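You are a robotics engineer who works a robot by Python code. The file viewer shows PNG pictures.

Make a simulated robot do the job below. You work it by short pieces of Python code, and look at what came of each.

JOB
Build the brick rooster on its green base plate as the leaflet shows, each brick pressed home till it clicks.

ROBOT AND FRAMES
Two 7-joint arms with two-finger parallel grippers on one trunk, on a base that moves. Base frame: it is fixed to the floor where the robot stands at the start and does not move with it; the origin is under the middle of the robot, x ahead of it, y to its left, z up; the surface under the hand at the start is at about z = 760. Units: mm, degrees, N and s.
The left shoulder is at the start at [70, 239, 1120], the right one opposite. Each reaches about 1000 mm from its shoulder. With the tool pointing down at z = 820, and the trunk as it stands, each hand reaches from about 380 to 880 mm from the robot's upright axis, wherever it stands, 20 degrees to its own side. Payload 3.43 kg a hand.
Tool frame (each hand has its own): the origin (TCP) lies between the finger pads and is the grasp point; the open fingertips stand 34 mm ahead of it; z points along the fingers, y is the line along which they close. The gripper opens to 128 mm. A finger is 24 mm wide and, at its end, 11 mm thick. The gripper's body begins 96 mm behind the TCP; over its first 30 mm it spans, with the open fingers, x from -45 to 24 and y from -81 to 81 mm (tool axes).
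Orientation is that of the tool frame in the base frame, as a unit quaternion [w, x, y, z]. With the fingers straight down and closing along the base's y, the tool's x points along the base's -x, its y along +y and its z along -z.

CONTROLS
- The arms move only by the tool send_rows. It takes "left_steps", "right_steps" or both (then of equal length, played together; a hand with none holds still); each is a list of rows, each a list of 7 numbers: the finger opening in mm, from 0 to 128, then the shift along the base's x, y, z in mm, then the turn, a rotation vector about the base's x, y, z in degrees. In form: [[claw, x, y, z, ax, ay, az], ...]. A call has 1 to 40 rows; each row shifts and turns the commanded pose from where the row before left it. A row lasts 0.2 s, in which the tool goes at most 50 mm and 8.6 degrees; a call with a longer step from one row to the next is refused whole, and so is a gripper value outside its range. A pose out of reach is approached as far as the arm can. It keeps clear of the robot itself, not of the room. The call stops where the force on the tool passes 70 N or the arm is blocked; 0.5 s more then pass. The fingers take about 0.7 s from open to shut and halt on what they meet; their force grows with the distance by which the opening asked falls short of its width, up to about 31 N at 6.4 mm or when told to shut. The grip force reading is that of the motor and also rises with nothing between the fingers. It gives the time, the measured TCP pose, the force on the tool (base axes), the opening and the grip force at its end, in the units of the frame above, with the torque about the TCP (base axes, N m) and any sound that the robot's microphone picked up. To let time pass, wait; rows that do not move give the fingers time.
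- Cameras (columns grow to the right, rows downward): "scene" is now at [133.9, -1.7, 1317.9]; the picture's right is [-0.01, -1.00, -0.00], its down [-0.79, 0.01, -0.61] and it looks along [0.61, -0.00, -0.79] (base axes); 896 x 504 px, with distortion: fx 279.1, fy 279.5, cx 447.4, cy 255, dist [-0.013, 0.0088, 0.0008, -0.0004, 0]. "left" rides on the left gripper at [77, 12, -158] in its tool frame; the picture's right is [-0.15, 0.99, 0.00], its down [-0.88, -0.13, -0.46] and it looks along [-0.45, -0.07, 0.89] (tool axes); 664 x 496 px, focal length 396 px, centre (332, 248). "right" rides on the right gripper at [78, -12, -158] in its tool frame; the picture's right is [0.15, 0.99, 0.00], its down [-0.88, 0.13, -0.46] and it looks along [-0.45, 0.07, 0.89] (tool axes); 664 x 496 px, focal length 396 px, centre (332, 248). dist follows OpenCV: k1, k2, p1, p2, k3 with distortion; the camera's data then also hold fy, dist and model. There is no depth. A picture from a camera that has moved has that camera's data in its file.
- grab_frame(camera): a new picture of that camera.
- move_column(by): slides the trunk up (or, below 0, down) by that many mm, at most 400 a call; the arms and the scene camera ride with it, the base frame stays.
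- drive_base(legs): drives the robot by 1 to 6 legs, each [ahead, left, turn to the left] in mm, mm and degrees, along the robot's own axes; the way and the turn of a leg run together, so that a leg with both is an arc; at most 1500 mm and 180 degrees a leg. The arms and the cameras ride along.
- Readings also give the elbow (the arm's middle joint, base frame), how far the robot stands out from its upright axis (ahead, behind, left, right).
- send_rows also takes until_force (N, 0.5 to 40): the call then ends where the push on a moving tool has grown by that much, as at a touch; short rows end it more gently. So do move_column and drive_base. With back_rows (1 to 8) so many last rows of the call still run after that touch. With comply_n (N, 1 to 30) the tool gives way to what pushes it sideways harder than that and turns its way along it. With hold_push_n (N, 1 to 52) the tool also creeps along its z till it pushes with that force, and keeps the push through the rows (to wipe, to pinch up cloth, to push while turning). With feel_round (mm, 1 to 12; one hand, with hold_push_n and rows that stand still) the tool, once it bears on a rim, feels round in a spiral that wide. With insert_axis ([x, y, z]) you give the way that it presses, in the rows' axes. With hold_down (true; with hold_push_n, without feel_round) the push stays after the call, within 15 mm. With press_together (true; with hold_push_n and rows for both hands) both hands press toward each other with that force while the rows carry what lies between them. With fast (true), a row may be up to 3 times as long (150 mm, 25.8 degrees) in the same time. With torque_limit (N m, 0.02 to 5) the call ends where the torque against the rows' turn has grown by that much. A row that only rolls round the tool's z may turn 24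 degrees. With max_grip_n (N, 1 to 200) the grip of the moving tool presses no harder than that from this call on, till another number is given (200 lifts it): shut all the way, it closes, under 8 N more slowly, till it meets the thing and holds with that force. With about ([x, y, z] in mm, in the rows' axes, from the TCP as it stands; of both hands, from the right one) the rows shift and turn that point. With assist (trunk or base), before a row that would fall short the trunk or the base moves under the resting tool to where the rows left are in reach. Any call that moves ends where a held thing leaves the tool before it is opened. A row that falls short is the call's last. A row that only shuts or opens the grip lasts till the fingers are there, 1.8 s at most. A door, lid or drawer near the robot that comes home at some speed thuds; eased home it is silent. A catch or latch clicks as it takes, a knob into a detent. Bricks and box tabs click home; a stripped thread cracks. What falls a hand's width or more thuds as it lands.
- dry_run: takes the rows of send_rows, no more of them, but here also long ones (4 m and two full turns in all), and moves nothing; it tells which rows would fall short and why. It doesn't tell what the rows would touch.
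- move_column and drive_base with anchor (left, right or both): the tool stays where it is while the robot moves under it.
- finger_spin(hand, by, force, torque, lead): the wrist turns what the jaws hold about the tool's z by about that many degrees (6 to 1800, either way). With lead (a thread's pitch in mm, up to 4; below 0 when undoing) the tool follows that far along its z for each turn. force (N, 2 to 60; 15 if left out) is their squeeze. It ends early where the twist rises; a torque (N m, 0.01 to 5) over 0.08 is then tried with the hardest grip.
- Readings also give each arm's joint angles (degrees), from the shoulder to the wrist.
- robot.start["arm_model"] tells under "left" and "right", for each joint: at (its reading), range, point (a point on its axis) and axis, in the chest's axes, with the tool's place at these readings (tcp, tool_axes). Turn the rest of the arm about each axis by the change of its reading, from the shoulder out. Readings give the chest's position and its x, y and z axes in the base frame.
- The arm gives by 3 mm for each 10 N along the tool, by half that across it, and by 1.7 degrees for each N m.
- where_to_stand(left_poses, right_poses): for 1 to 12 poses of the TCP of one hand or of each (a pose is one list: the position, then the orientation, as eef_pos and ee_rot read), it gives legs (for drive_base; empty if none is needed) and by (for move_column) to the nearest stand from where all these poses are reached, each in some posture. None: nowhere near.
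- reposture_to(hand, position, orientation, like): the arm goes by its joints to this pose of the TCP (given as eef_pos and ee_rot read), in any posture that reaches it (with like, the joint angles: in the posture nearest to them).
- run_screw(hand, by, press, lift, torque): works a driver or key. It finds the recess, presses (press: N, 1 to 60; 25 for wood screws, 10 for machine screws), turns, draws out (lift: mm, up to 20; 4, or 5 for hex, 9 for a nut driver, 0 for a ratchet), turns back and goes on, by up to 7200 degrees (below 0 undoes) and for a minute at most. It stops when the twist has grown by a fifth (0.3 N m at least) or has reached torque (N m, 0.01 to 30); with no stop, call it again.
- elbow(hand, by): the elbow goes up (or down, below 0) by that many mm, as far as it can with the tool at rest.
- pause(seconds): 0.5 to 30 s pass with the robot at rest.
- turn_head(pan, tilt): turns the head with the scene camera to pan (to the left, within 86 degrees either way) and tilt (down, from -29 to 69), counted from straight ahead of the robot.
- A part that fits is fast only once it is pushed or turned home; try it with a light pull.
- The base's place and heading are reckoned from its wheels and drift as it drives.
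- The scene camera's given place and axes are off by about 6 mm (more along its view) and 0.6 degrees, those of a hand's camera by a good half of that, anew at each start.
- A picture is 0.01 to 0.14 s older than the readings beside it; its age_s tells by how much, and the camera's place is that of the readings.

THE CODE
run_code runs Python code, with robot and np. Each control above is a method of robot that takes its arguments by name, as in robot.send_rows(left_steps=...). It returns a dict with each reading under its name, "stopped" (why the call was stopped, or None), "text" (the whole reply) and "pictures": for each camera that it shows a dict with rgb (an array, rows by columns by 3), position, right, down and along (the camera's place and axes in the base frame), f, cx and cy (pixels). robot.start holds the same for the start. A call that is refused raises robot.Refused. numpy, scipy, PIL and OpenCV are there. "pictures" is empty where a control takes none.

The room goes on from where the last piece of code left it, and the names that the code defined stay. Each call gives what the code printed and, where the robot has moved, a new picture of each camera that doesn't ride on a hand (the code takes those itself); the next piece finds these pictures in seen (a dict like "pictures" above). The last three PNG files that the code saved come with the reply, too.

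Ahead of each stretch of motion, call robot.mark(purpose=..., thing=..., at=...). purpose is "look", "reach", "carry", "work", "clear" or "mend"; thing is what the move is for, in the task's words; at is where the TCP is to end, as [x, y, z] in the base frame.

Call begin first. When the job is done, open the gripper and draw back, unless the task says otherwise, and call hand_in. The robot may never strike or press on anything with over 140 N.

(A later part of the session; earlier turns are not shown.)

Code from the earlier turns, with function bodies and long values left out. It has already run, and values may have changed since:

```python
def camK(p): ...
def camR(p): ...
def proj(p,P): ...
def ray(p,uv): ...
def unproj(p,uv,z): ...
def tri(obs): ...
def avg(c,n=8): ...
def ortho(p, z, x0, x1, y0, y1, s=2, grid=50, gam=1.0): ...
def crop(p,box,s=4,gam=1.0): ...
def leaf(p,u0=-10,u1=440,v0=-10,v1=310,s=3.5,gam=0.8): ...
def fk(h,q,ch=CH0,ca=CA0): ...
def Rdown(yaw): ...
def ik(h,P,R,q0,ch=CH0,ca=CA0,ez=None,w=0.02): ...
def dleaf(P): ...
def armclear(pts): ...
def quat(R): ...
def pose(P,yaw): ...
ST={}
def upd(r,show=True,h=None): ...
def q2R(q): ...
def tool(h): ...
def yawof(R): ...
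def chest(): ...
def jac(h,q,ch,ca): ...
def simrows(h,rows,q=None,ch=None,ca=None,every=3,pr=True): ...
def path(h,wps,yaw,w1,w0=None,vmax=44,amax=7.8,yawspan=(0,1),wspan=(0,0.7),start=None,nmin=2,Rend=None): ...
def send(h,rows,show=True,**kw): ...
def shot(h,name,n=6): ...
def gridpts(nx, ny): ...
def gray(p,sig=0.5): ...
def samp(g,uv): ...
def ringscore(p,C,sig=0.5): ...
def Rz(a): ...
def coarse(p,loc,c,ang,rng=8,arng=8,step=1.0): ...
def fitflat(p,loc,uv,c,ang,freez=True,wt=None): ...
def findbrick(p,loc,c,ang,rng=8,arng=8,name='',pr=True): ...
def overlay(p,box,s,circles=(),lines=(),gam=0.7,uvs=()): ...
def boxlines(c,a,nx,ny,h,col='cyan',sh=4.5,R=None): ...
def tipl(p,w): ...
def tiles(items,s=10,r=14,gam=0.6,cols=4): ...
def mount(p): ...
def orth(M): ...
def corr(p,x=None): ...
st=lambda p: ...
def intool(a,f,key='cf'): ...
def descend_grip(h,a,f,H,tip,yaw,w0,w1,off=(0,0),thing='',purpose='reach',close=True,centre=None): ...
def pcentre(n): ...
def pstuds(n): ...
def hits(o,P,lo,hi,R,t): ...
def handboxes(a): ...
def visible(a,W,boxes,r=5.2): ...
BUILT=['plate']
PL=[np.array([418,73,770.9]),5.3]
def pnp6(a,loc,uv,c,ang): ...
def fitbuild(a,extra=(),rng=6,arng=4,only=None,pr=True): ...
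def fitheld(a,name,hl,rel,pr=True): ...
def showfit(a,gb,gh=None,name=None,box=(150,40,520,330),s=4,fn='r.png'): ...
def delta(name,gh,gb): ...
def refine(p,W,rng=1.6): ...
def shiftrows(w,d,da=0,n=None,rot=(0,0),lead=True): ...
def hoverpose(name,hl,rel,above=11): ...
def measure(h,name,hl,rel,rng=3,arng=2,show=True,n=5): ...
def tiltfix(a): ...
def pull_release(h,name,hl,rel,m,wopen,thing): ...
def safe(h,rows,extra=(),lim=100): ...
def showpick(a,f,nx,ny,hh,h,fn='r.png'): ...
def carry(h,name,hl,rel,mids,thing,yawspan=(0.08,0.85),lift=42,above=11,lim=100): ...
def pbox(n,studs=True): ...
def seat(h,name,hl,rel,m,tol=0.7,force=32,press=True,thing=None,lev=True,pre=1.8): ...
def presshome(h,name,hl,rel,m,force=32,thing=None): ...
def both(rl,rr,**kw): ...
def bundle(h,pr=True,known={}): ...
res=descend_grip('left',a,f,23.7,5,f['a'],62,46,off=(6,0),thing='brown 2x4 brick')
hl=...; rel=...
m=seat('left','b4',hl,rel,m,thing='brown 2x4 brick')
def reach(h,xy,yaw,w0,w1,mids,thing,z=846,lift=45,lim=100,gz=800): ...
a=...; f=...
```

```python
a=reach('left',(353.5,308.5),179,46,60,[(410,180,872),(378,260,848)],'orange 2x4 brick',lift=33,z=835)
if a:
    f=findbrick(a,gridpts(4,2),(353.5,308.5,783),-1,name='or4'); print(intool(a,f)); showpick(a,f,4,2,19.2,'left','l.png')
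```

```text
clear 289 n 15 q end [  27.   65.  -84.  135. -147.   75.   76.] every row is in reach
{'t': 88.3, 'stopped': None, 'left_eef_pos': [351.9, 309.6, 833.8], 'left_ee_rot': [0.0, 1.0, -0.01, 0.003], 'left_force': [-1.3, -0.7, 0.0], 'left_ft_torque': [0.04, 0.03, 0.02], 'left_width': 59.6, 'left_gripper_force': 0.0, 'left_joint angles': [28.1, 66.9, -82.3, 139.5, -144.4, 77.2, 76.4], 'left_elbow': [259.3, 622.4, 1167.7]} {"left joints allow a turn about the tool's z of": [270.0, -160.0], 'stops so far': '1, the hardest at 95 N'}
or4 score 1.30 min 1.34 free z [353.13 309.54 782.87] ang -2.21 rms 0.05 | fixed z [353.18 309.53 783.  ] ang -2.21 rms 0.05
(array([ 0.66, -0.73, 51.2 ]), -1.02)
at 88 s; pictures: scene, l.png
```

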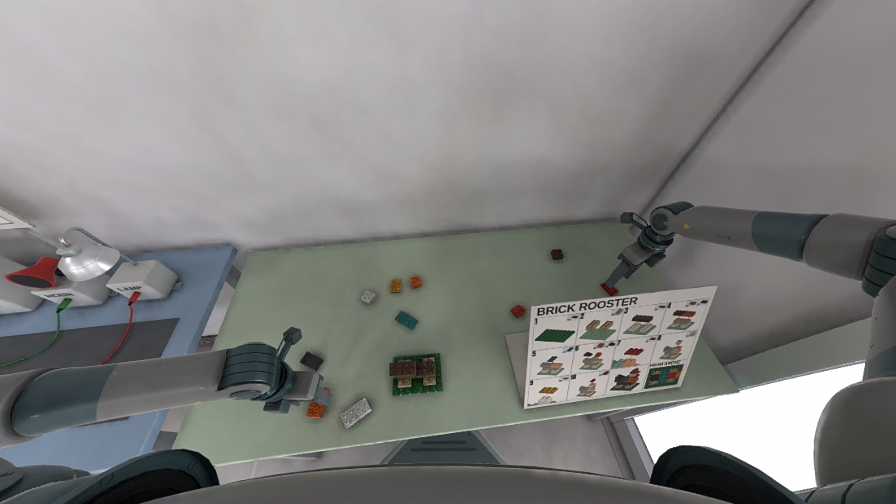

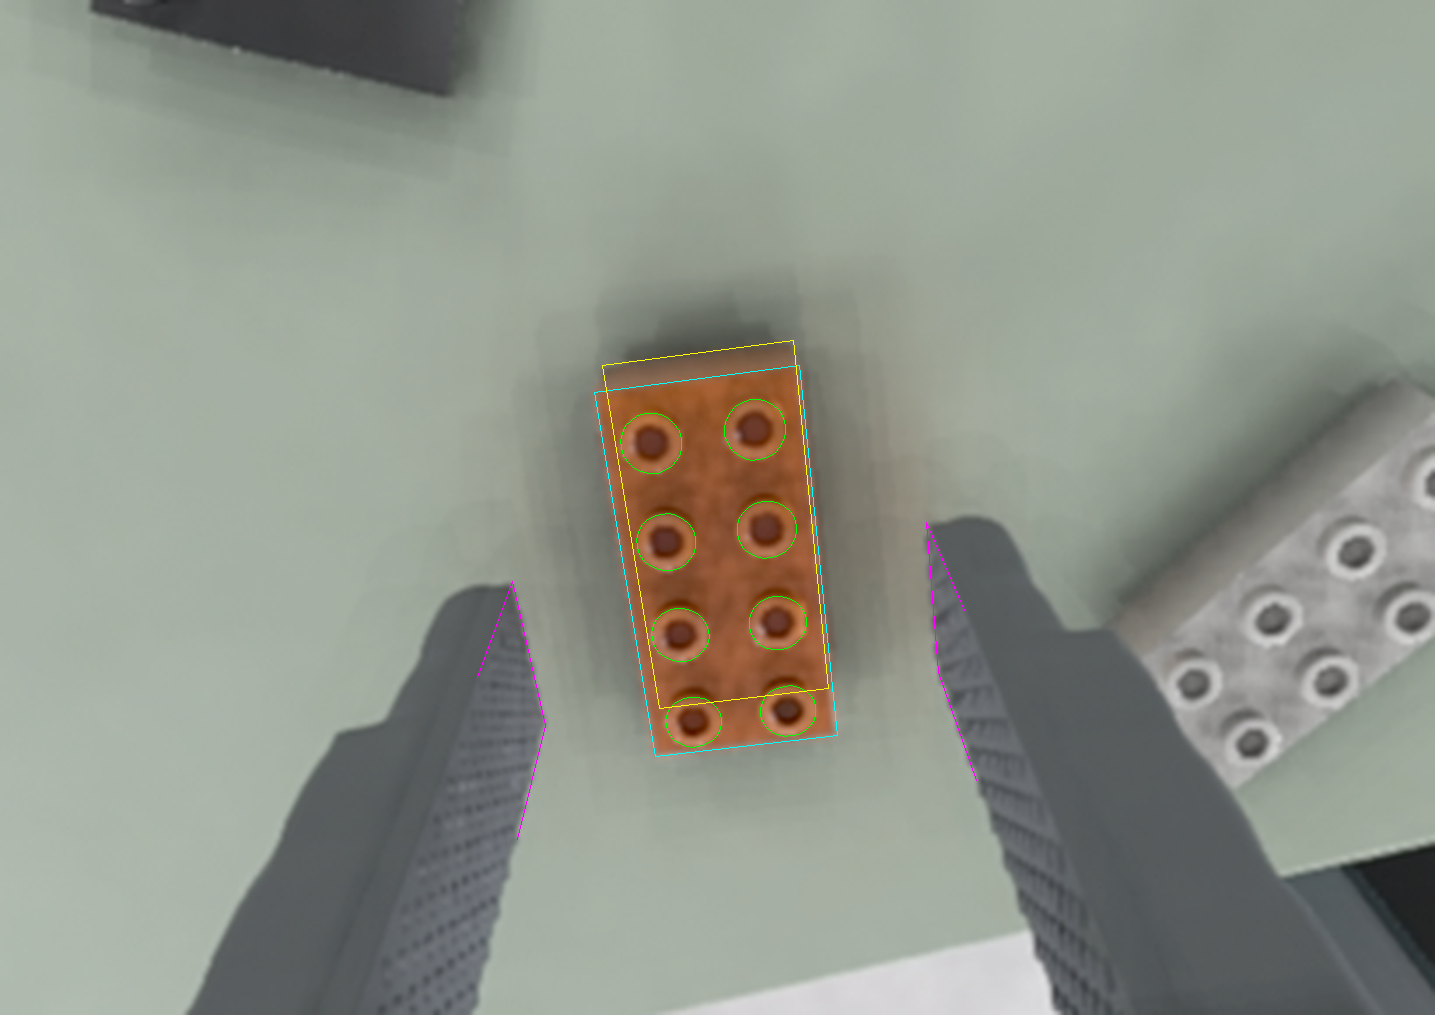

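```python
def carry(h,name,hl,rel,mids,thing,yawspan=(0.08,0.85),lift=42,above=11,lim=100,side=0,over=20):
    tgt,yaw=hoverpose(name,hl,rel,above); fin=tgt-[0,0,above]; tgt=tgt+Rz(PL[1])@[0,side,0]; p0,_=tool(h)
    first=np.array(mids[0],float) if mids else tgt
    u=(first-p0)[:2]; u=u/np.linalg.norm(u)
    last=np.array(mids[-1],float) if mids else p0
    v=(last-tgt)[:2]; v=v/np.linalg.norm(v)*(1 if side else 4)
    rows=path(h,[p0+[3*u[0],3*u[1],lift]]+list(mids)+[tgt+[v[0],v[1],over],tgt],yaw,0,yawspan=yawspan)
    if not safe(h,rows,[[0,0,0,-above-11,0,0,0]],lim): return None
    robot.mark(purpose='carry',thing=thing,at=fin.round().tolist())
    r=send(h,rows)
    if r['stopped']: return None
    return measure(h,name,hl,rel,rng=5)
res=descend_grip('left',a,f,23.7,5,f['a']+180,60,46,off=(-6,0),thing='orange 2x4 brick')
if res:
    b,g=res; hl,e=intool(b,g); rel=-90+e
    m=carry('left','or4',hl,rel,[(405,225,868),(426,130,892)],'orange 2x4 brick',lift=33,above=27,side=-3,over=15)
```

```text
{'t': 90.3, 'stopped': None, 'left_eef_pos': [345.1, 309.4, 798.3], 'left_ee_rot': [0.0, 1.0, -0.018, 0.001], 'left_force': [-0.6, -0.1, -0.6], 'left_ft_torque': [0.01, -0.04, -0.01], 'left_width': 46.6, 'left_gripper_force': 0.0, 'left_joint angles': [25.1, 65.1, -83.4, 134.9, -147.8, 73.9, 75.0], 'left_elbow': [253.5, 612.9, 1155.8]} {"left joints allow a turn about the tool's z of": [280.0, -160.0], 'stops so far': '1, the hardest at 95 N'}
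before closing score 1.36 min 1.33 free z [353.61 308.6  782.81] ang -2.17 rms 0.09 | fixed z [353.64 308.6  782.87] ang -2.17 rms 0.09
(array([ 6.94,  0.22, 15.73]), -0.14)
{'t': 91.2, 'stopped': None, 'left_eef_pos': [345.6, 309.8, 798.2], 'left_ee_rot': [0.0, 1.0, -0.018, 0.001], 'left_force': [0.0, -0.5, 0.3], 'left_ft_torque': [0.0, 0.0, 0.02], 'left_width': 30.4, 'left_gripper_force': 30.9, 'left_joint angles': [25.2, 65.2, -83.4, 134.8, -147.7, 73.9, 74.9], 'left_elbow': [253.7, 614.1, 1154.6]} {'left_mean force': [-0.04, 0.05, -0.09], 'right_mean force': [0.03, 0.19, -0.11], "left joints allow a turn about the tool's z of": [280.0, -160.0], 'stops so far': '1, the hardest at 95 N'}
gripped score 1.35 min 1.32 free z [354.25 309.61 782.8 ] ang -2.08 rms 0.09 | fixed z [354.25 309.61 782.81] ang -2.08 rms 0.09
(array([ 6.86, -0.08, 15.69]), -0.04)
clear 233 n 16 q end [  50.   23.  -97.  124. -134.   93.   17.] every row is in reach
{'t': 94.9, 'stopped': None, 'left_eef_pos': [424.8, 38.0, 871.0], 'left_ee_rot': [-0.001, 0.735, -0.678, -0.002], 'left_force': [-0.3, -0.2, 0.4], 'left_ft_torque': [0.01, -0.02, -0.01], 'left_width': 30.5, 'left_gripper_force': 30.6, 'left_joint angles': [52.2, 22.3, -94.5, 127.8, -129.3, 96.8, 19.3], 'left_elbow': [483.2, 369.8, 1089.7]} {"left joints allow a turn about the tool's z of": [230.0, -170.0], 'stops so far': '1, the hardest at 95 N'}
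held in tool [ 7.22  0.06 15.2 ] rel -89.98 rms 0.17 score 1.38 6dof [425.75  31.55 855.07   1.02   0.63   4.71]
build: n 13 of 14 c [421.08  67.27 770.73] ang 4.52 rms 0.11 score 1.34 6dof [421.06  67.29 770.9    0.26   0.04   4.53]
DELTA [ -2.12   4.22 -27.75] -0.12
at 95 s; pictures: scene, r.png
```

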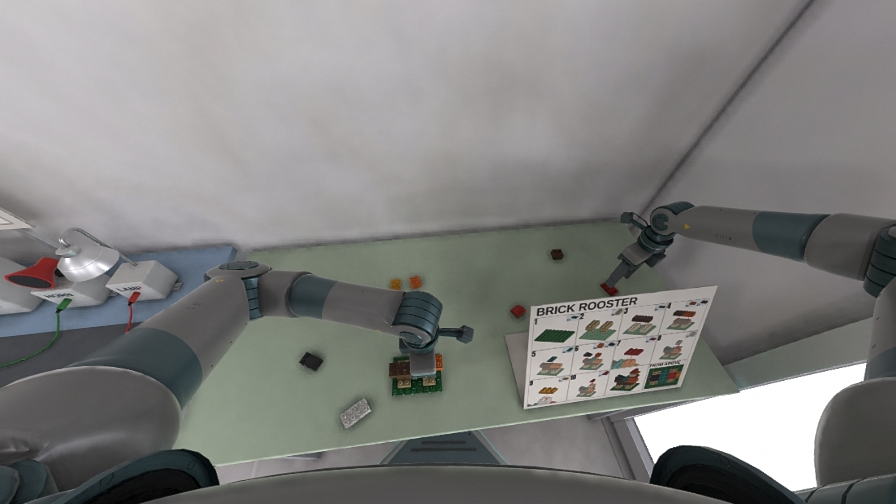

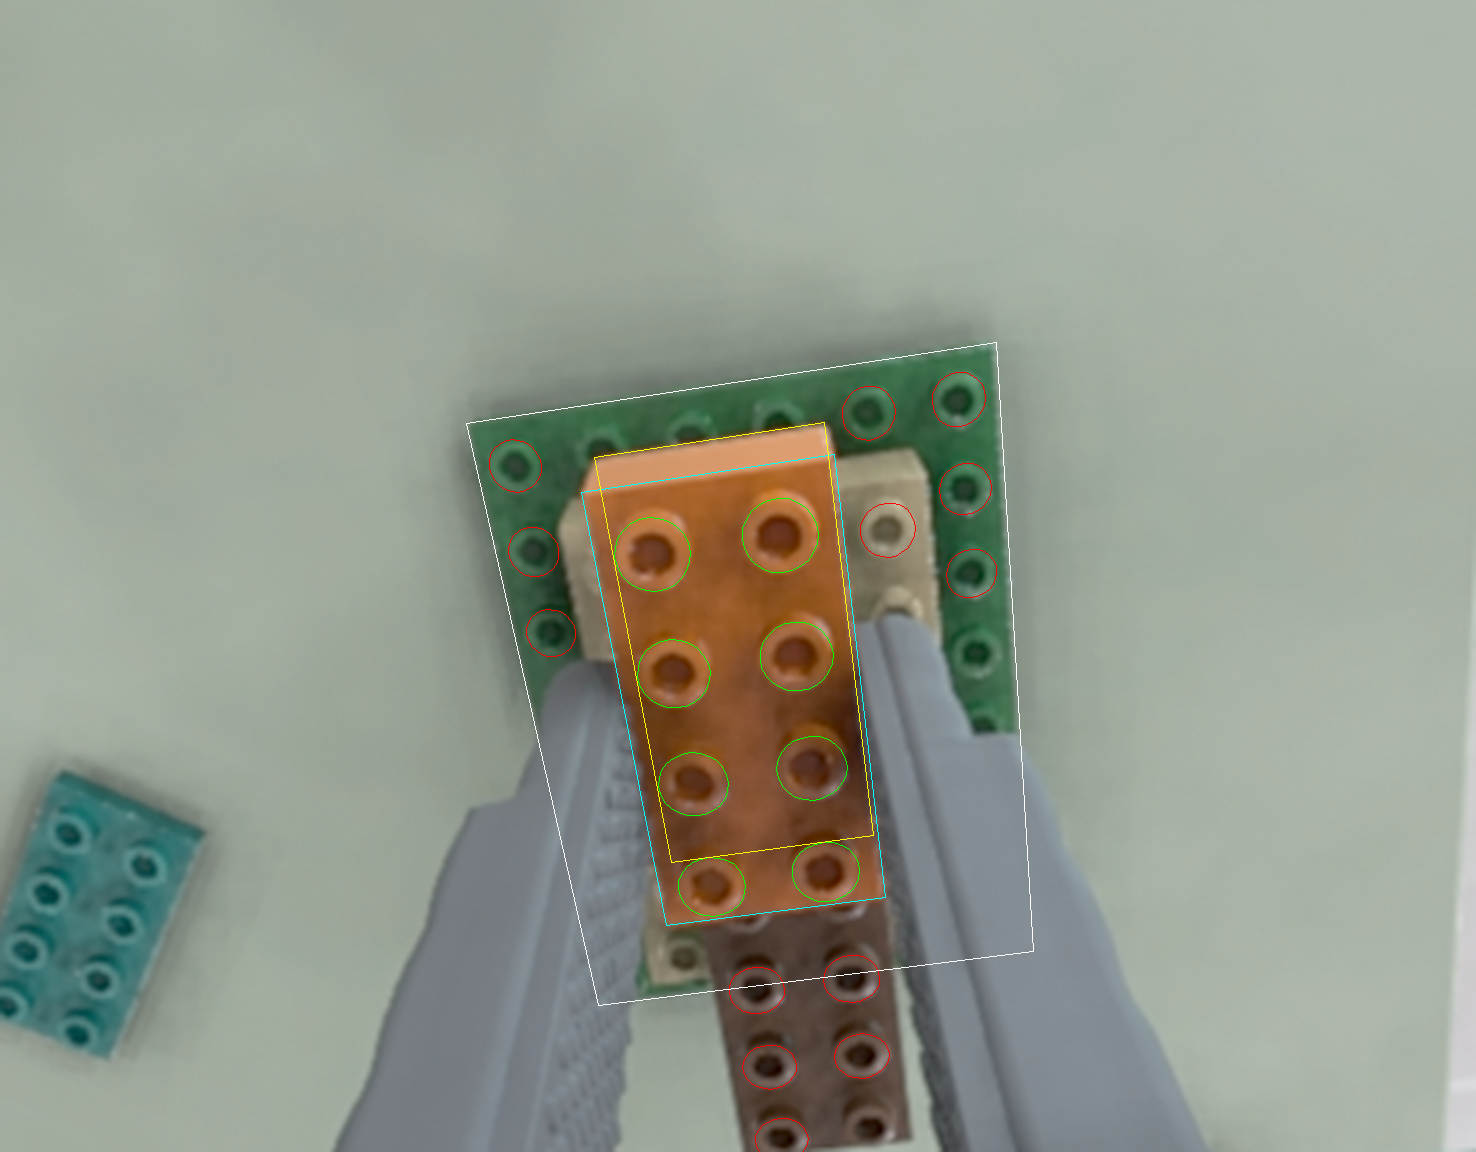

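```python
def lower_beside(h,name,hl,rel,m,side,to=7.5):
    a,gh,gb,d,da=m; dd=d+Rz(gb['a'])@[0,side,0]+[0,0,to]
    n=max(2,int(np.ceil(-dd[2]/5)))
    rows=[[0,0,0,dd[2]/n,0,0,0] for i in range(n)]; rows[0][1:3]=dd[:2].tolist(); rows[0][6]=da
    r=send(h,rows,until_force=4,show=False); print('lowered',r[h+'_eef_pos'],r[h+'_force'],r['stopped'])
    return measure(h,name,hl,rel,rng=3,arng=0),r['stopped']
m,stp=lower_beside('left','or4',hl,rel,m,-1.5)
ST['clicked']=False
if not stp: m=seat('left','or4',hl,rel,m,thing='orange 2x4 brick',pre=2.6)
```

```text
lowered [423.8, 40.0, 851.5] [0.8, -0.7, 0.1] None
held in tool [ 7.28  0.07 15.08] rel -89.98 rms 0.16 score 1.41 6dof [424.17  33.64 835.33   1.01   0.65   4.19]
build: n 13 of 13 c [421.08  67.05 771.09] ang 4.50 rms 0.12 score 1.47 6dof [421.05  67.05 771.02  -0.07   0.04   4.53]
DELTA [-0.55  1.9  -7.62] 0.38
touch [422.8, 43.4, 848.1] [-0.5, -0.3, -0.6] None stopped in row 6 (left hand): the force 
held in tool [ 7.23  0.05 15.21] rel -89.96 rms 0.15 score 1.40 6dof [422.77  36.14 831.56   0.96   0.46   4.84]
build: n 14 of 14 c [421.09  67.39 770.77] ang 4.61 rms 0.12 score 1.46 6dof [420.98  67.38 770.69  -0.1    0.2    4.73]
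DELTA [ 0.92 -0.28 -4.12] -0.17
at 98 s; pictures: scene, r.png
```

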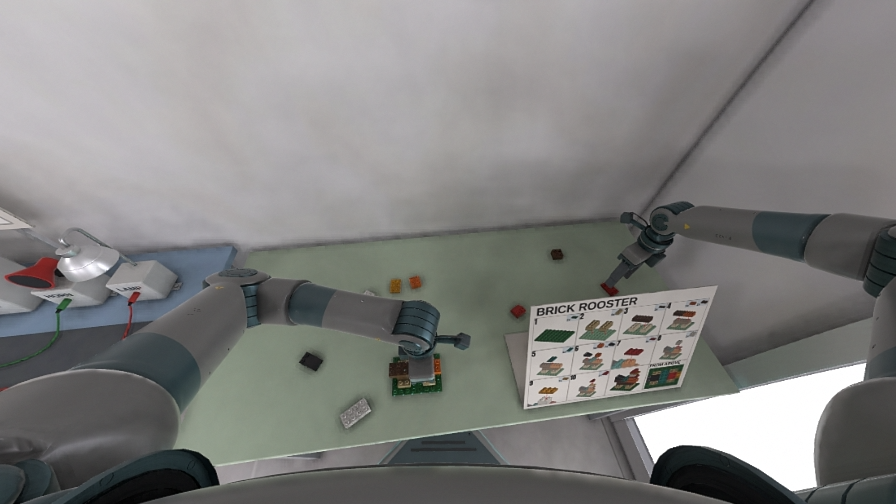

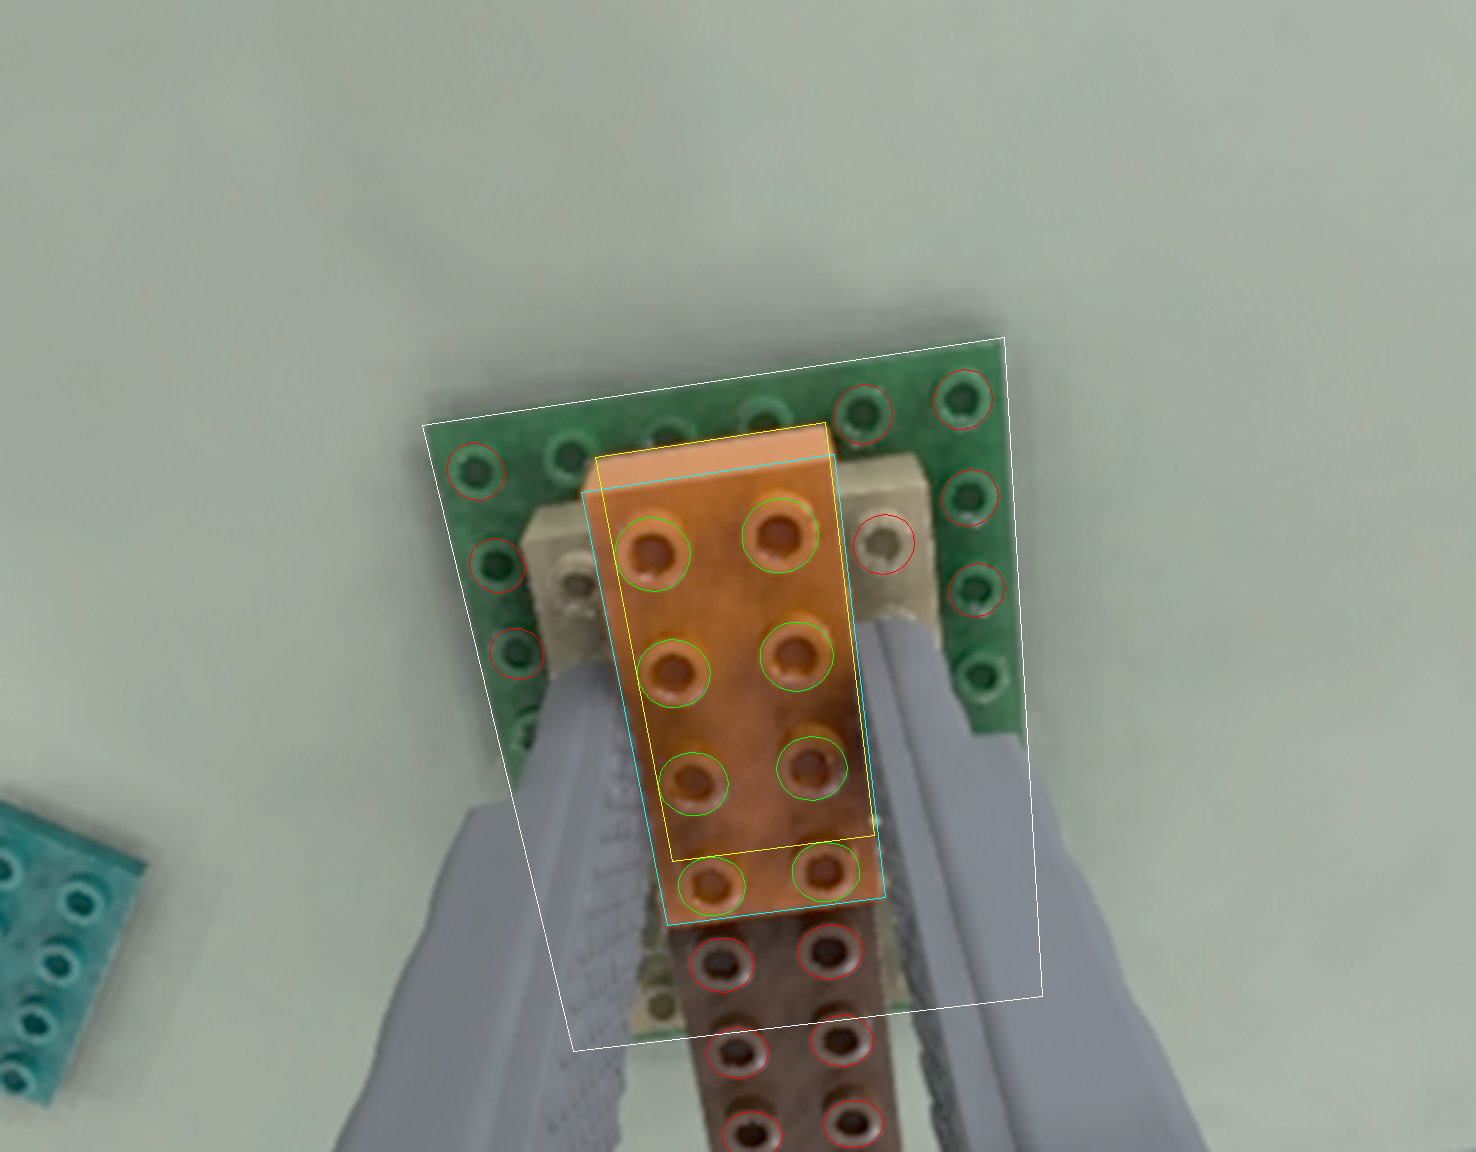

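```python
def nudge(h,name,hl,rel,m,k=0.75):
    a,gh,gb,d,da=m
    r=send(h,[[0,k*d[0],k*d[1],0,0,0,0]]+[[0,0,0,-1.2,0,0,0]]*3,until_force=4,show=False); print('nudged',r[h+'_eef_pos'],r[h+'_force'],r.get('heard'))
    return measure(h,name,hl,rel,rng=2,arng=0)
m=nudge('left','or4',hl,rel,m)
if np.linalg.norm(m[3][:2])<0.7: m=presshome('left','or4',hl,rel,m,thing='orange 2x4 brick')
```

```text
nudged [423.6, 42.6, 846.7] [0.1, 0.5, -1.1] None
held in tool [ 7.21  0.05 15.25] rel -90.01 rms 0.17 score 1.40 6dof [424.28  35.01 830.29   1.14   0.19   4.76]
build: n 14 of 14 c [421.68  66.31 770.83] ang 4.56 rms 0.15 score 1.43 6dof [421.63  66.31 770.82  -0.01   0.08   4.61]
DELTA [-0.03 -0.16 -2.97] -0.13
PRESSED [421.2, 42.2, 844.2] [-2.1, 5.1, 29.6] [-0.01, 0.14, 0.05] HEARD click None
held in tool [ 7.18  0.06 15.3 ] rel -89.97 rms 0.15 score 1.40 6dof [422.78  35.56 827.25   0.85   0.48   4.69]
build: n 14 of 14 c [420.13  67.05 770.7 ] ang 4.52 rms 0.12 score 1.47 6dof [420.05  67.06 770.79   0.11   0.15   4.61]
DELTA [-0.1  -0.08  0.2 ] -0.1
at 101 s; pictures: scene, r.png
```

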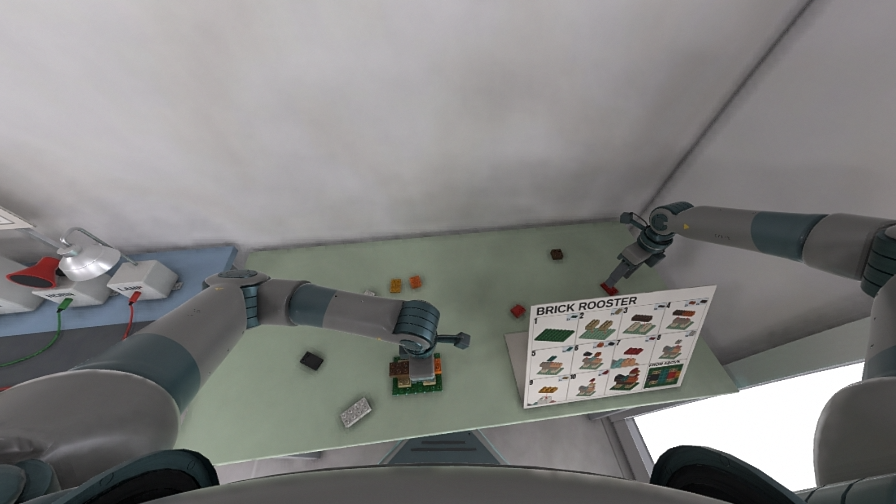

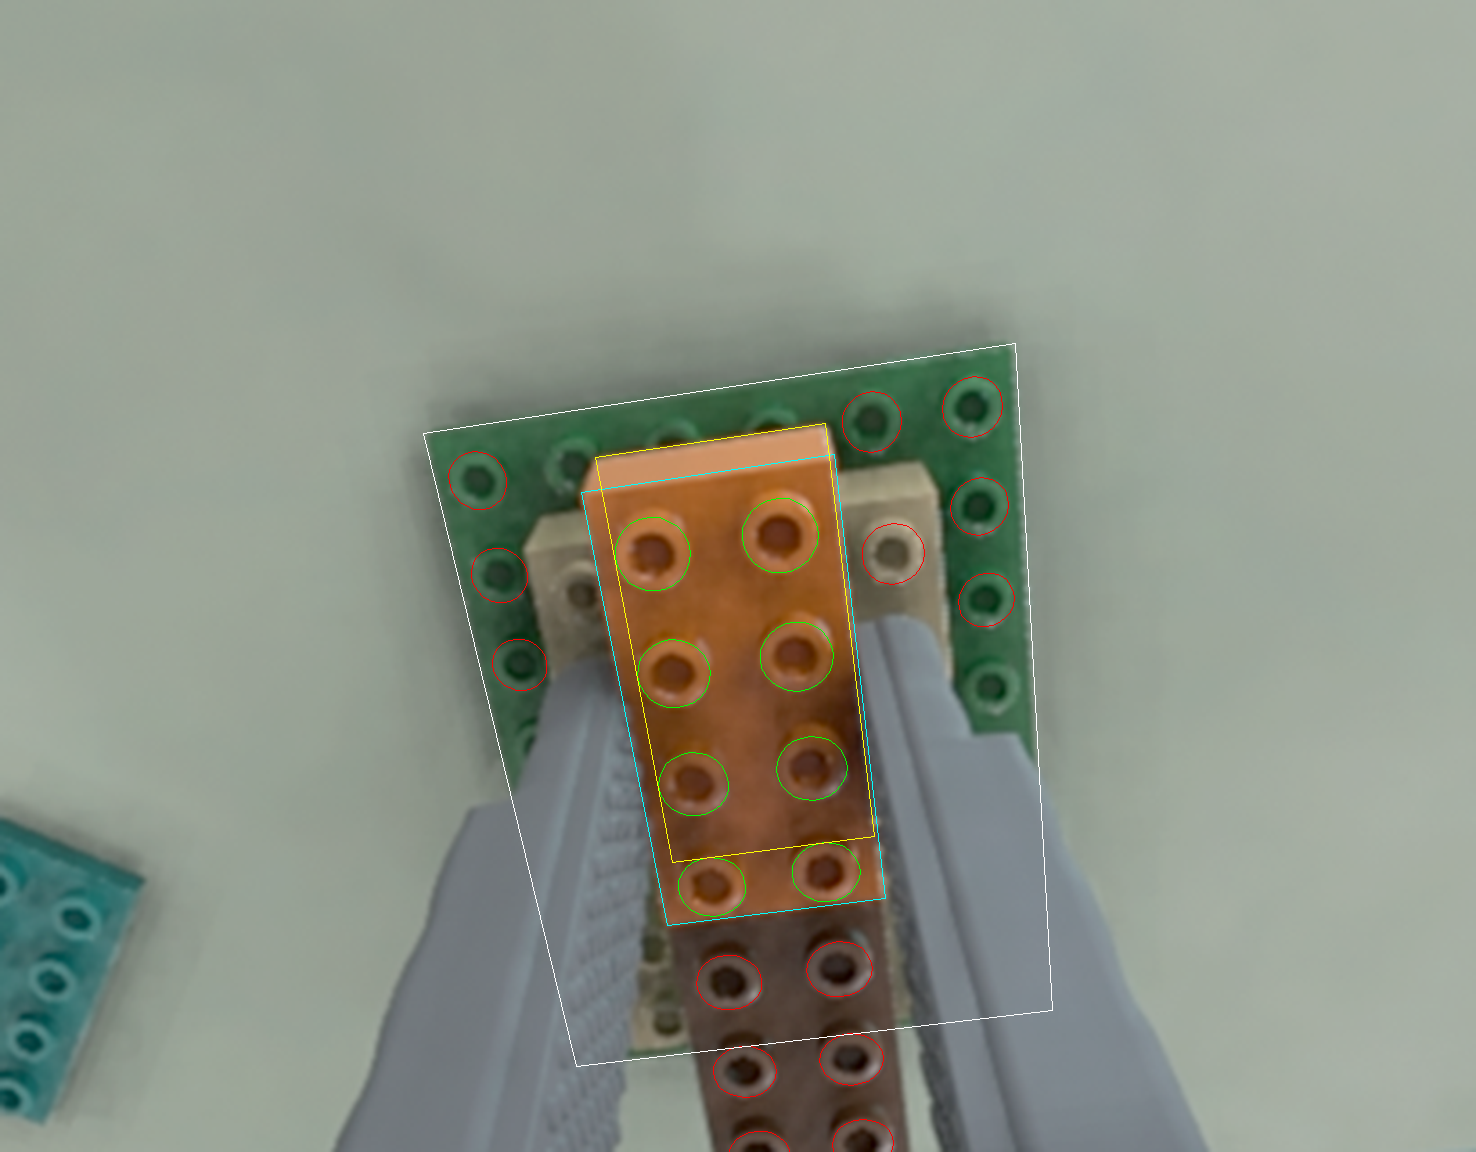

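```python
def pull_release(h,name,hl,rel,m,wopen,thing):
    a0,gh0,gb0,d0,_=m; z0=a0['tcp'][2]
    F=ST[h+'_force'][2]; up=F*0.345+1.8
    robot.mark(purpose='work',thing='light pull on the '+thing,at=(a0['tcp']+[0,0,2]).round().tolist())
    r=send(h,[[0,0,0,up*k,0,0,0] for k in (0.42,0.38,0.2)]+[[0,0,0,0,0,0,0]],show=False)
    print('pull force',r[h+'_force'],r.get('heard'),r['stopped'])
    a,gh,gb,d,da=measure(h,name,hl,rel,rng=2,arng=0,show=False)
    rise=a['tcp'][2]-z0; print('rise %.2f'%rise,'gap change %.2f'%(d0[2]-d[2]))
    if abs(d0[2]-d[2])>0.8: print('CAME LOOSE?'); return False
    BUILT.append(name)
    robot.mark(purpose='clear',thing=thing,at=(a0['tcp']+[0,0,45]).round().tolist())
    r=send(h,[[0,0,0,-max(rise,0)-1.0,0,0,0],[0,0,0,0,0,0,0],[0,0,0,0,0,0,0],[wopen,0,0,0,0,0,0]],show=False)
    print('released',r[h+'_force'],r[h+'_width'],r.get('heard'),r['stopped'])
    a=corr(shot(h,name+' released',4)); gb=fitbuild(a,rng=4,arng=2); PL[:]=[gb['cf'],gb['a']]
    return True
if ST['clicked'] and pull_release('left','or4',hl,rel,m,46,'orange 2x4 brick'):
    a=reach('left',(572.8,107.8),148,46,90,[(500,76,880),(565,104,850)],'teal plate',lift=33,z=828,gz=795)
    if a:
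        f=findbrick(a,gridpts(4,2),(572.8,107.8,770.5),58,name='teal'); print(intool(a,f)); showpick(a,f,4,2,6.4,'left','l.png')
```

```text
pull force [0.3, -0.1, -0.8] None None
held in tool [ 7.28  0.06 15.07] rel -89.99 rms 0.15 score 1.42 6dof [424.14  35.39 828.16   1.03   0.25   4.81]
build: n 14 of 14 c [421.44  67.04 771.54] ang 4.72 rms 0.14 score 1.49 6dof [421.4   67.06 771.78   0.29   0.07   4.76]
DELTA [-0.04  0.17 -0.04] -0.04
rise 0.88 gap change 0.24
released [0.4, 0.5, -0.5] 45.5 None None
build: n 23 of 24 c [424.83  67.3  770.48] ang 5.21 rms 0.14 score 1.41 6dof [424.74  67.25 770.47  -0.08   0.13   5.23]
clear 240 n 10 q end [  46.   29.  -80.  104. -130.   86.   40.] every row is in reach
{'t': 105.8, 'stopped': None, 'left_eef_pos': [574.5, 106.4, 827.1], 'left_ee_rot': [-0.002, 0.961, -0.276, -0.001], 'left_force': [0.1, 0.7, -0.5], 'left_ft_torque': [0.0, 0.05, 0.02], 'left_width': 89.5, 'left_gripper_force': 0.1, 'left_joint angles': [47.6, 29.8, -78.7, 107.4, -128.1, 90.1, 42.0], 'left_elbow': [450.3, 422.3, 1084.9]} {"left joints allow a turn about the tool's z of": [240.0, -160.0], 'stops so far': '1, the hardest at 95 N'}
teal score 1.35 min 1.37 free z [574.2  106.76 770.3 ] ang 58.04 rms 0.05 | fixed z [574.26 106.71 770.5 ] ang 58.04 rms 0.05
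(array([ 0.02, -0.26, 57.15]), -89.9)
at 106 s; pictures: scene, l.png
```

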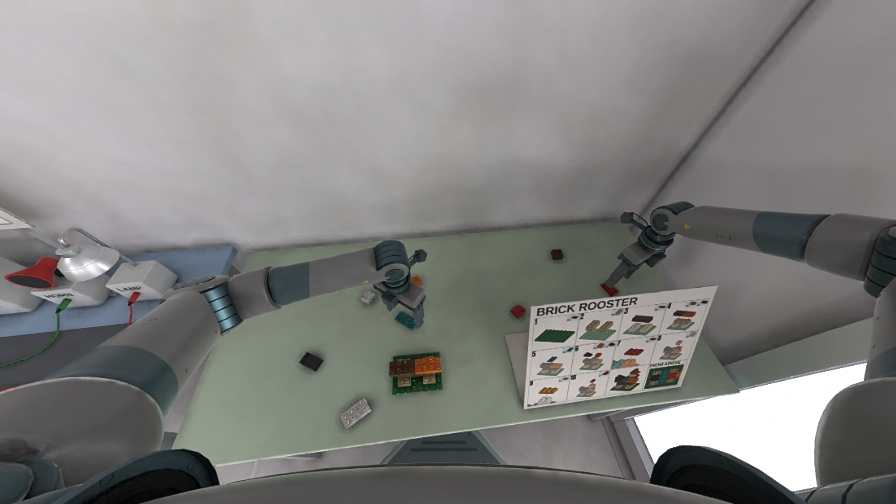

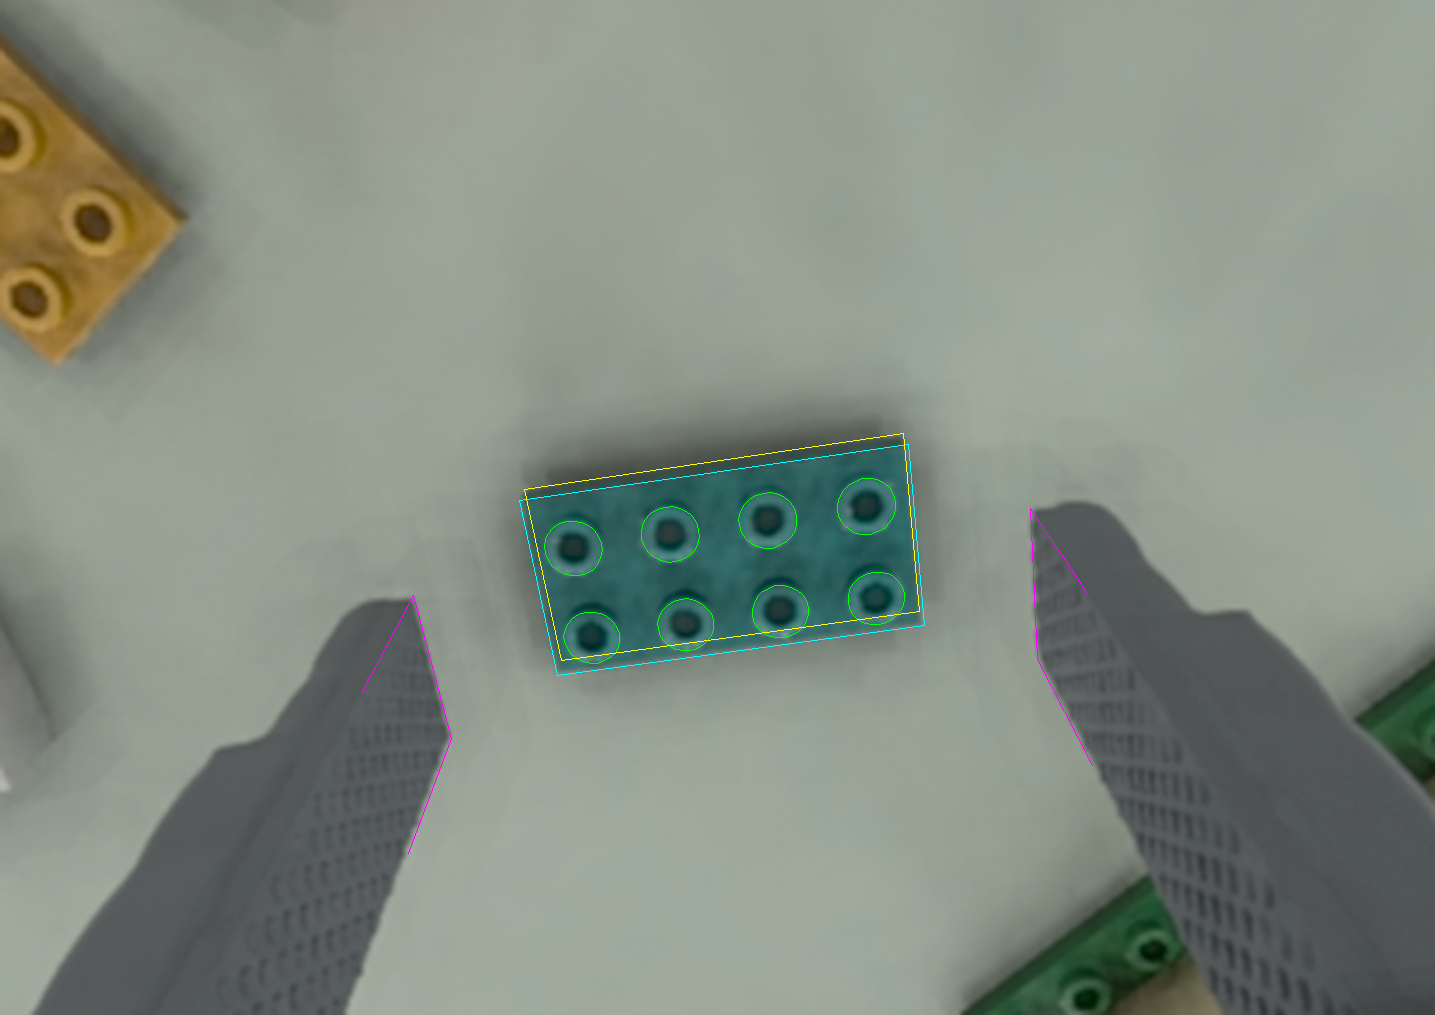

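```python
res=descend_grip('left',a,f,10.9,1.0,f['a']+90,90,77,thing='teal plate',close=False)
if res:
    b,g=res; print('tips above table by vision',intool(b,g)[0][2]+10.9-34)
```

```text
{'t': 107.6, 'stopped': None, 'left_eef_pos': [574.3, 107.7, 794.3], 'left_ee_rot': [0.003, 0.961, -0.276, -0.002], 'left_force': [-1.2, -1.2, 1.2], 'left_ft_torque': [-0.03, -0.01, 0.01], 'left_width': 77.4, 'left_gripper_force': 0.0, 'left_joint angles': [45.5, 29.3, -79.6, 103.5, -129.9, 86.2, 39.9], 'left_elbow': [442.4, 418.3, 1073.7]} {"left joints allow a turn about the tool's z of": [240.0, -170.0], 'stops so far': '1, the hardest at 95 N'}
before closing score 1.36 min 1.42 free z [574.08 107.32 769.87] ang 57.95 rms 0.08 | fixed z [574.23 107.2  770.3 ] ang 57.94 rms 0.10
(array([-0.26, -0.44, 24.56]), -89.99)
tips above table by vision 1.4600000000000009
at 108 s; pictures: scene
```

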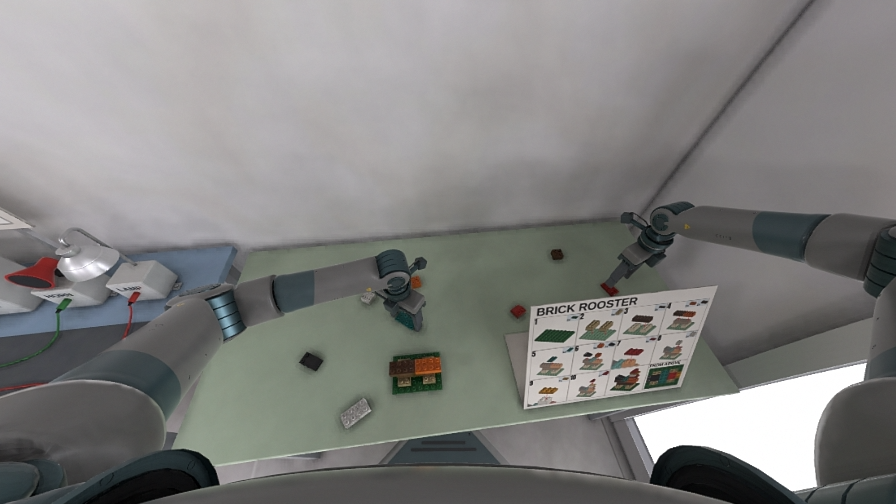

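```python
def closeon(h,g,thing):
    r=send(h,[[0,0,0,0,0,0,0]],show=False); print('closed',r[h+'_width'],r[h+'_gripper_force'],r[h+'_force'],r['stopped'])
    b=corr(shot(h,thing+' gripped',4))
    g=findbrick(b,g['loc'],g['cf'],g['a'],rng=3,arng=2,name='gripped'); print(intool(b,g)); return b,g
b,g=closeon('left',g,'teal plate'); hl,e=intool(b,g); rel=-90+(e+180)%180-90; print(hl,rel)
if 60<ST['left_width']<65:
    m=carry('left','teal',hl,rel,[(505,88,885)],'teal plate',lift=45,over=18)
```

```text
closed 62.7 31.1 [0.7, -0.2, -0.6] None
gripped score 1.32 min 1.40 free z [574.1  106.73 770.14] ang 58.11 rms 0.11 | fixed z [574.01 106.8  769.87] ang 58.11 rms 0.12
(array([-0.08,  0.02, 24.15]), -89.91)
[-0.08  0.02 24.15] -89.91
clear 263 n 11 q end [  49.   27.  -95.  128. -133.   94.   16.] every row is in reach
{'t': 111.3, 'stopped': None, 'left_eef_pos': [423.8, 68.2, 870.5], 'left_ee_rot': [0.002, 0.738, -0.675, 0.0], 'left_force': [-1.1, 0.3, 0.8], 'left_ft_torque': [0.01, -0.02, 0.0], 'left_width': 62.7, 'left_gripper_force': 30.9, 'left_joint angles': [50.9, 27.0, -93.5, 130.4, -130.5, 96.1, 17.5], 'left_elbow': [467.8, 404.6, 1088.6]} {"left joints allow a turn about the tool's z of": [230.0, -170.0], 'stops so far': '1, the hardest at 95 N'}
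held in tool [-0.11  0.19 24.5 ] rel -90.05 rms 0.12 score 1.37 6dof [424.2   67.62 845.61   0.81   0.35   5.2 ]
build: n 21 of 21 c [425.56  67.52 771.14] ang 5.05 rms 0.17 score 1.41 6dof [425.5   67.51 771.12  -0.03   0.09   5.07]
DELTA [  1.37  -0.05 -10.6 ] -0.05
at 111 s; pictures: scene, r.png
```

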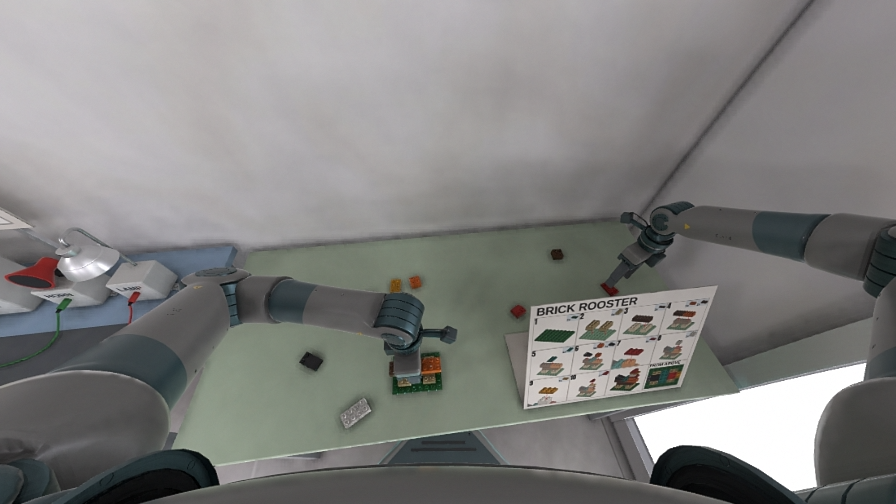

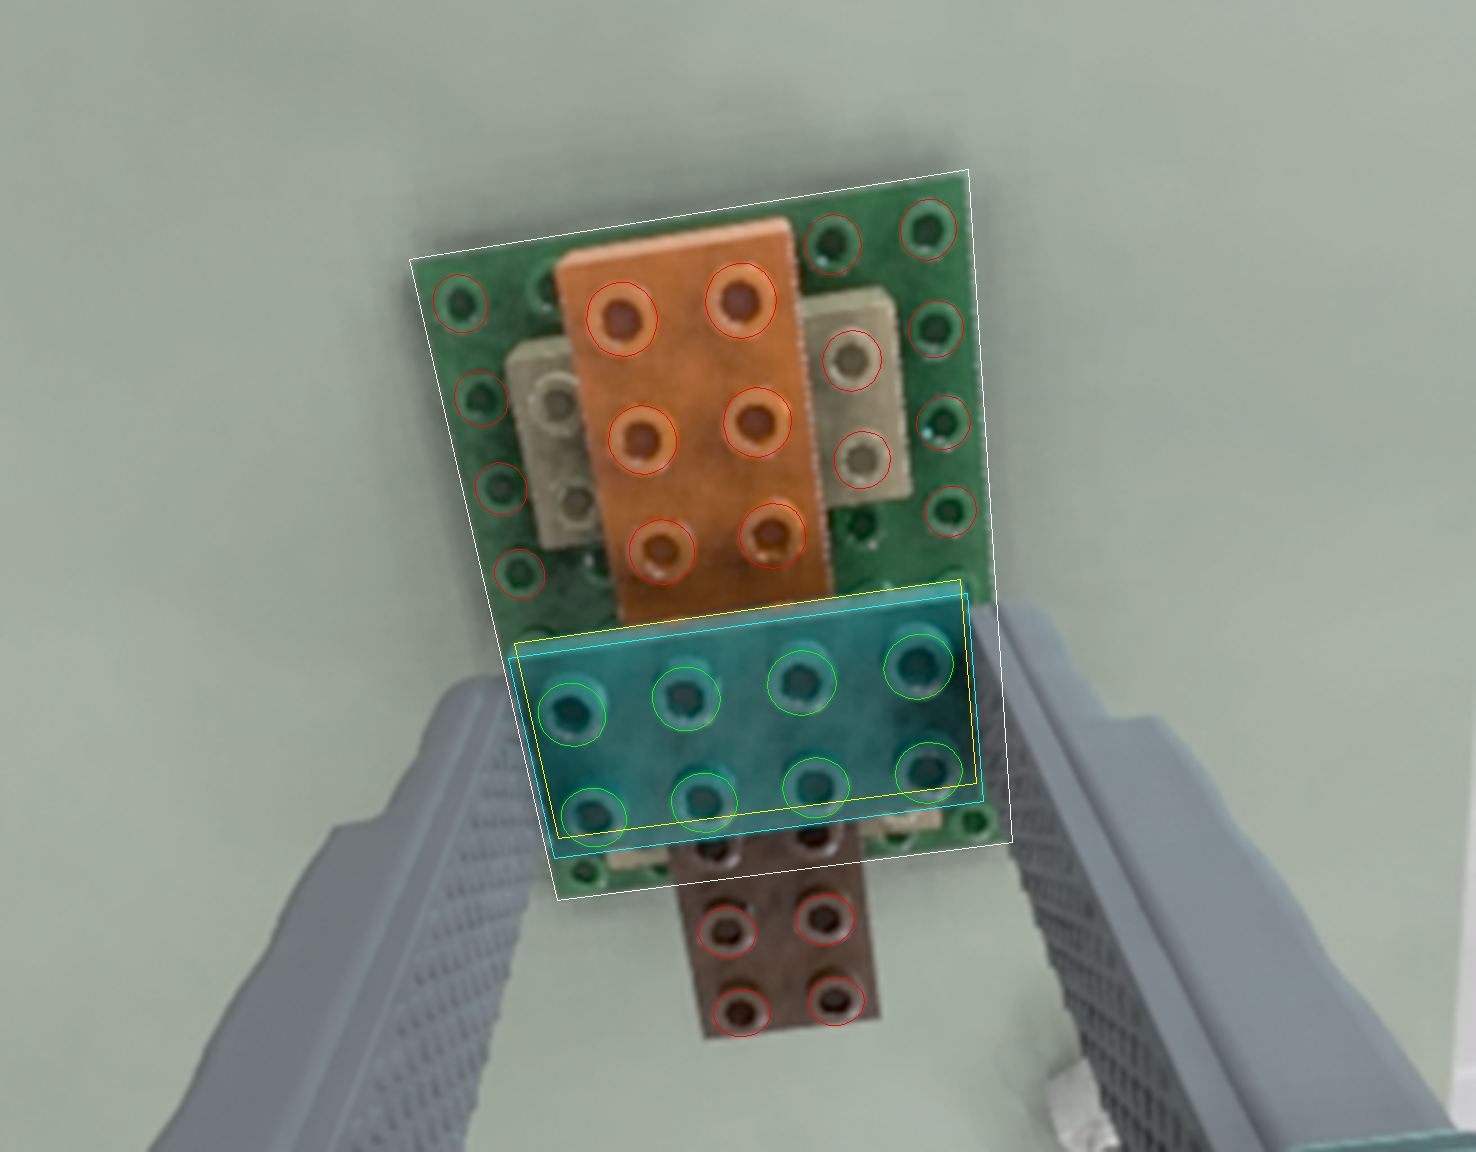

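```python
def place(h,name,hl,rel,m,thing,force=28,pre=1.8):
    ST['clicked']=False
    m=seat(h,name,hl,rel,m,press=False,pre=pre)
    if 0.7<=np.linalg.norm(m[3][:2])<2: m=nudge(h,name,hl,rel,m)
    if np.linalg.norm(m[3][:2])<0.7 and abs(m[4])<1.2 and m[3][2]>-5.5: m=presshome(h,name,hl,rel,m,force,thing)
    return m
m=place('left','teal',hl,rel,m,'teal plate')
```

```text
touch [425.2, 66.4, 862.1] [-0.8, 0.5, 0.0] None stopped in row 8 (left hand): the force 
held in tool [-0.1   0.17 24.45] rel -90.01 rms 0.11 score 1.38 6dof [424.74  66.63 838.05   0.74   0.6    5.4 ]
build: n 24 of 24 c [424.89  66.85 770.73] ang 5.10 rms 0.18 score 1.42 6dof [424.82  66.88 770.72   0.04   0.09   5.12]
DELTA [ 0.16  0.25 -3.4 ] -0.11
PRESSED [425.0, 66.1, 861.7] [-2.4, 2.5, 27.0] [0.14, 0.04, 0.02] HEARD None None
held in tool [ 0.04  0.19 24.19] rel -89.98 rms 0.13 score 1.37 6dof [424.96  66.09 837.04   1.44   0.45   5.23]
build: n 23 of 24 c [425.29  66.56 770.03] ang 5.04 rms 0.15 score 1.41 6dof [425.24  66.57 770.03   0.02   0.08   5.05]
DELTA [ 0.34  0.56 -3.24] -0.07
at 115 s; pictures: scene, r.png
```

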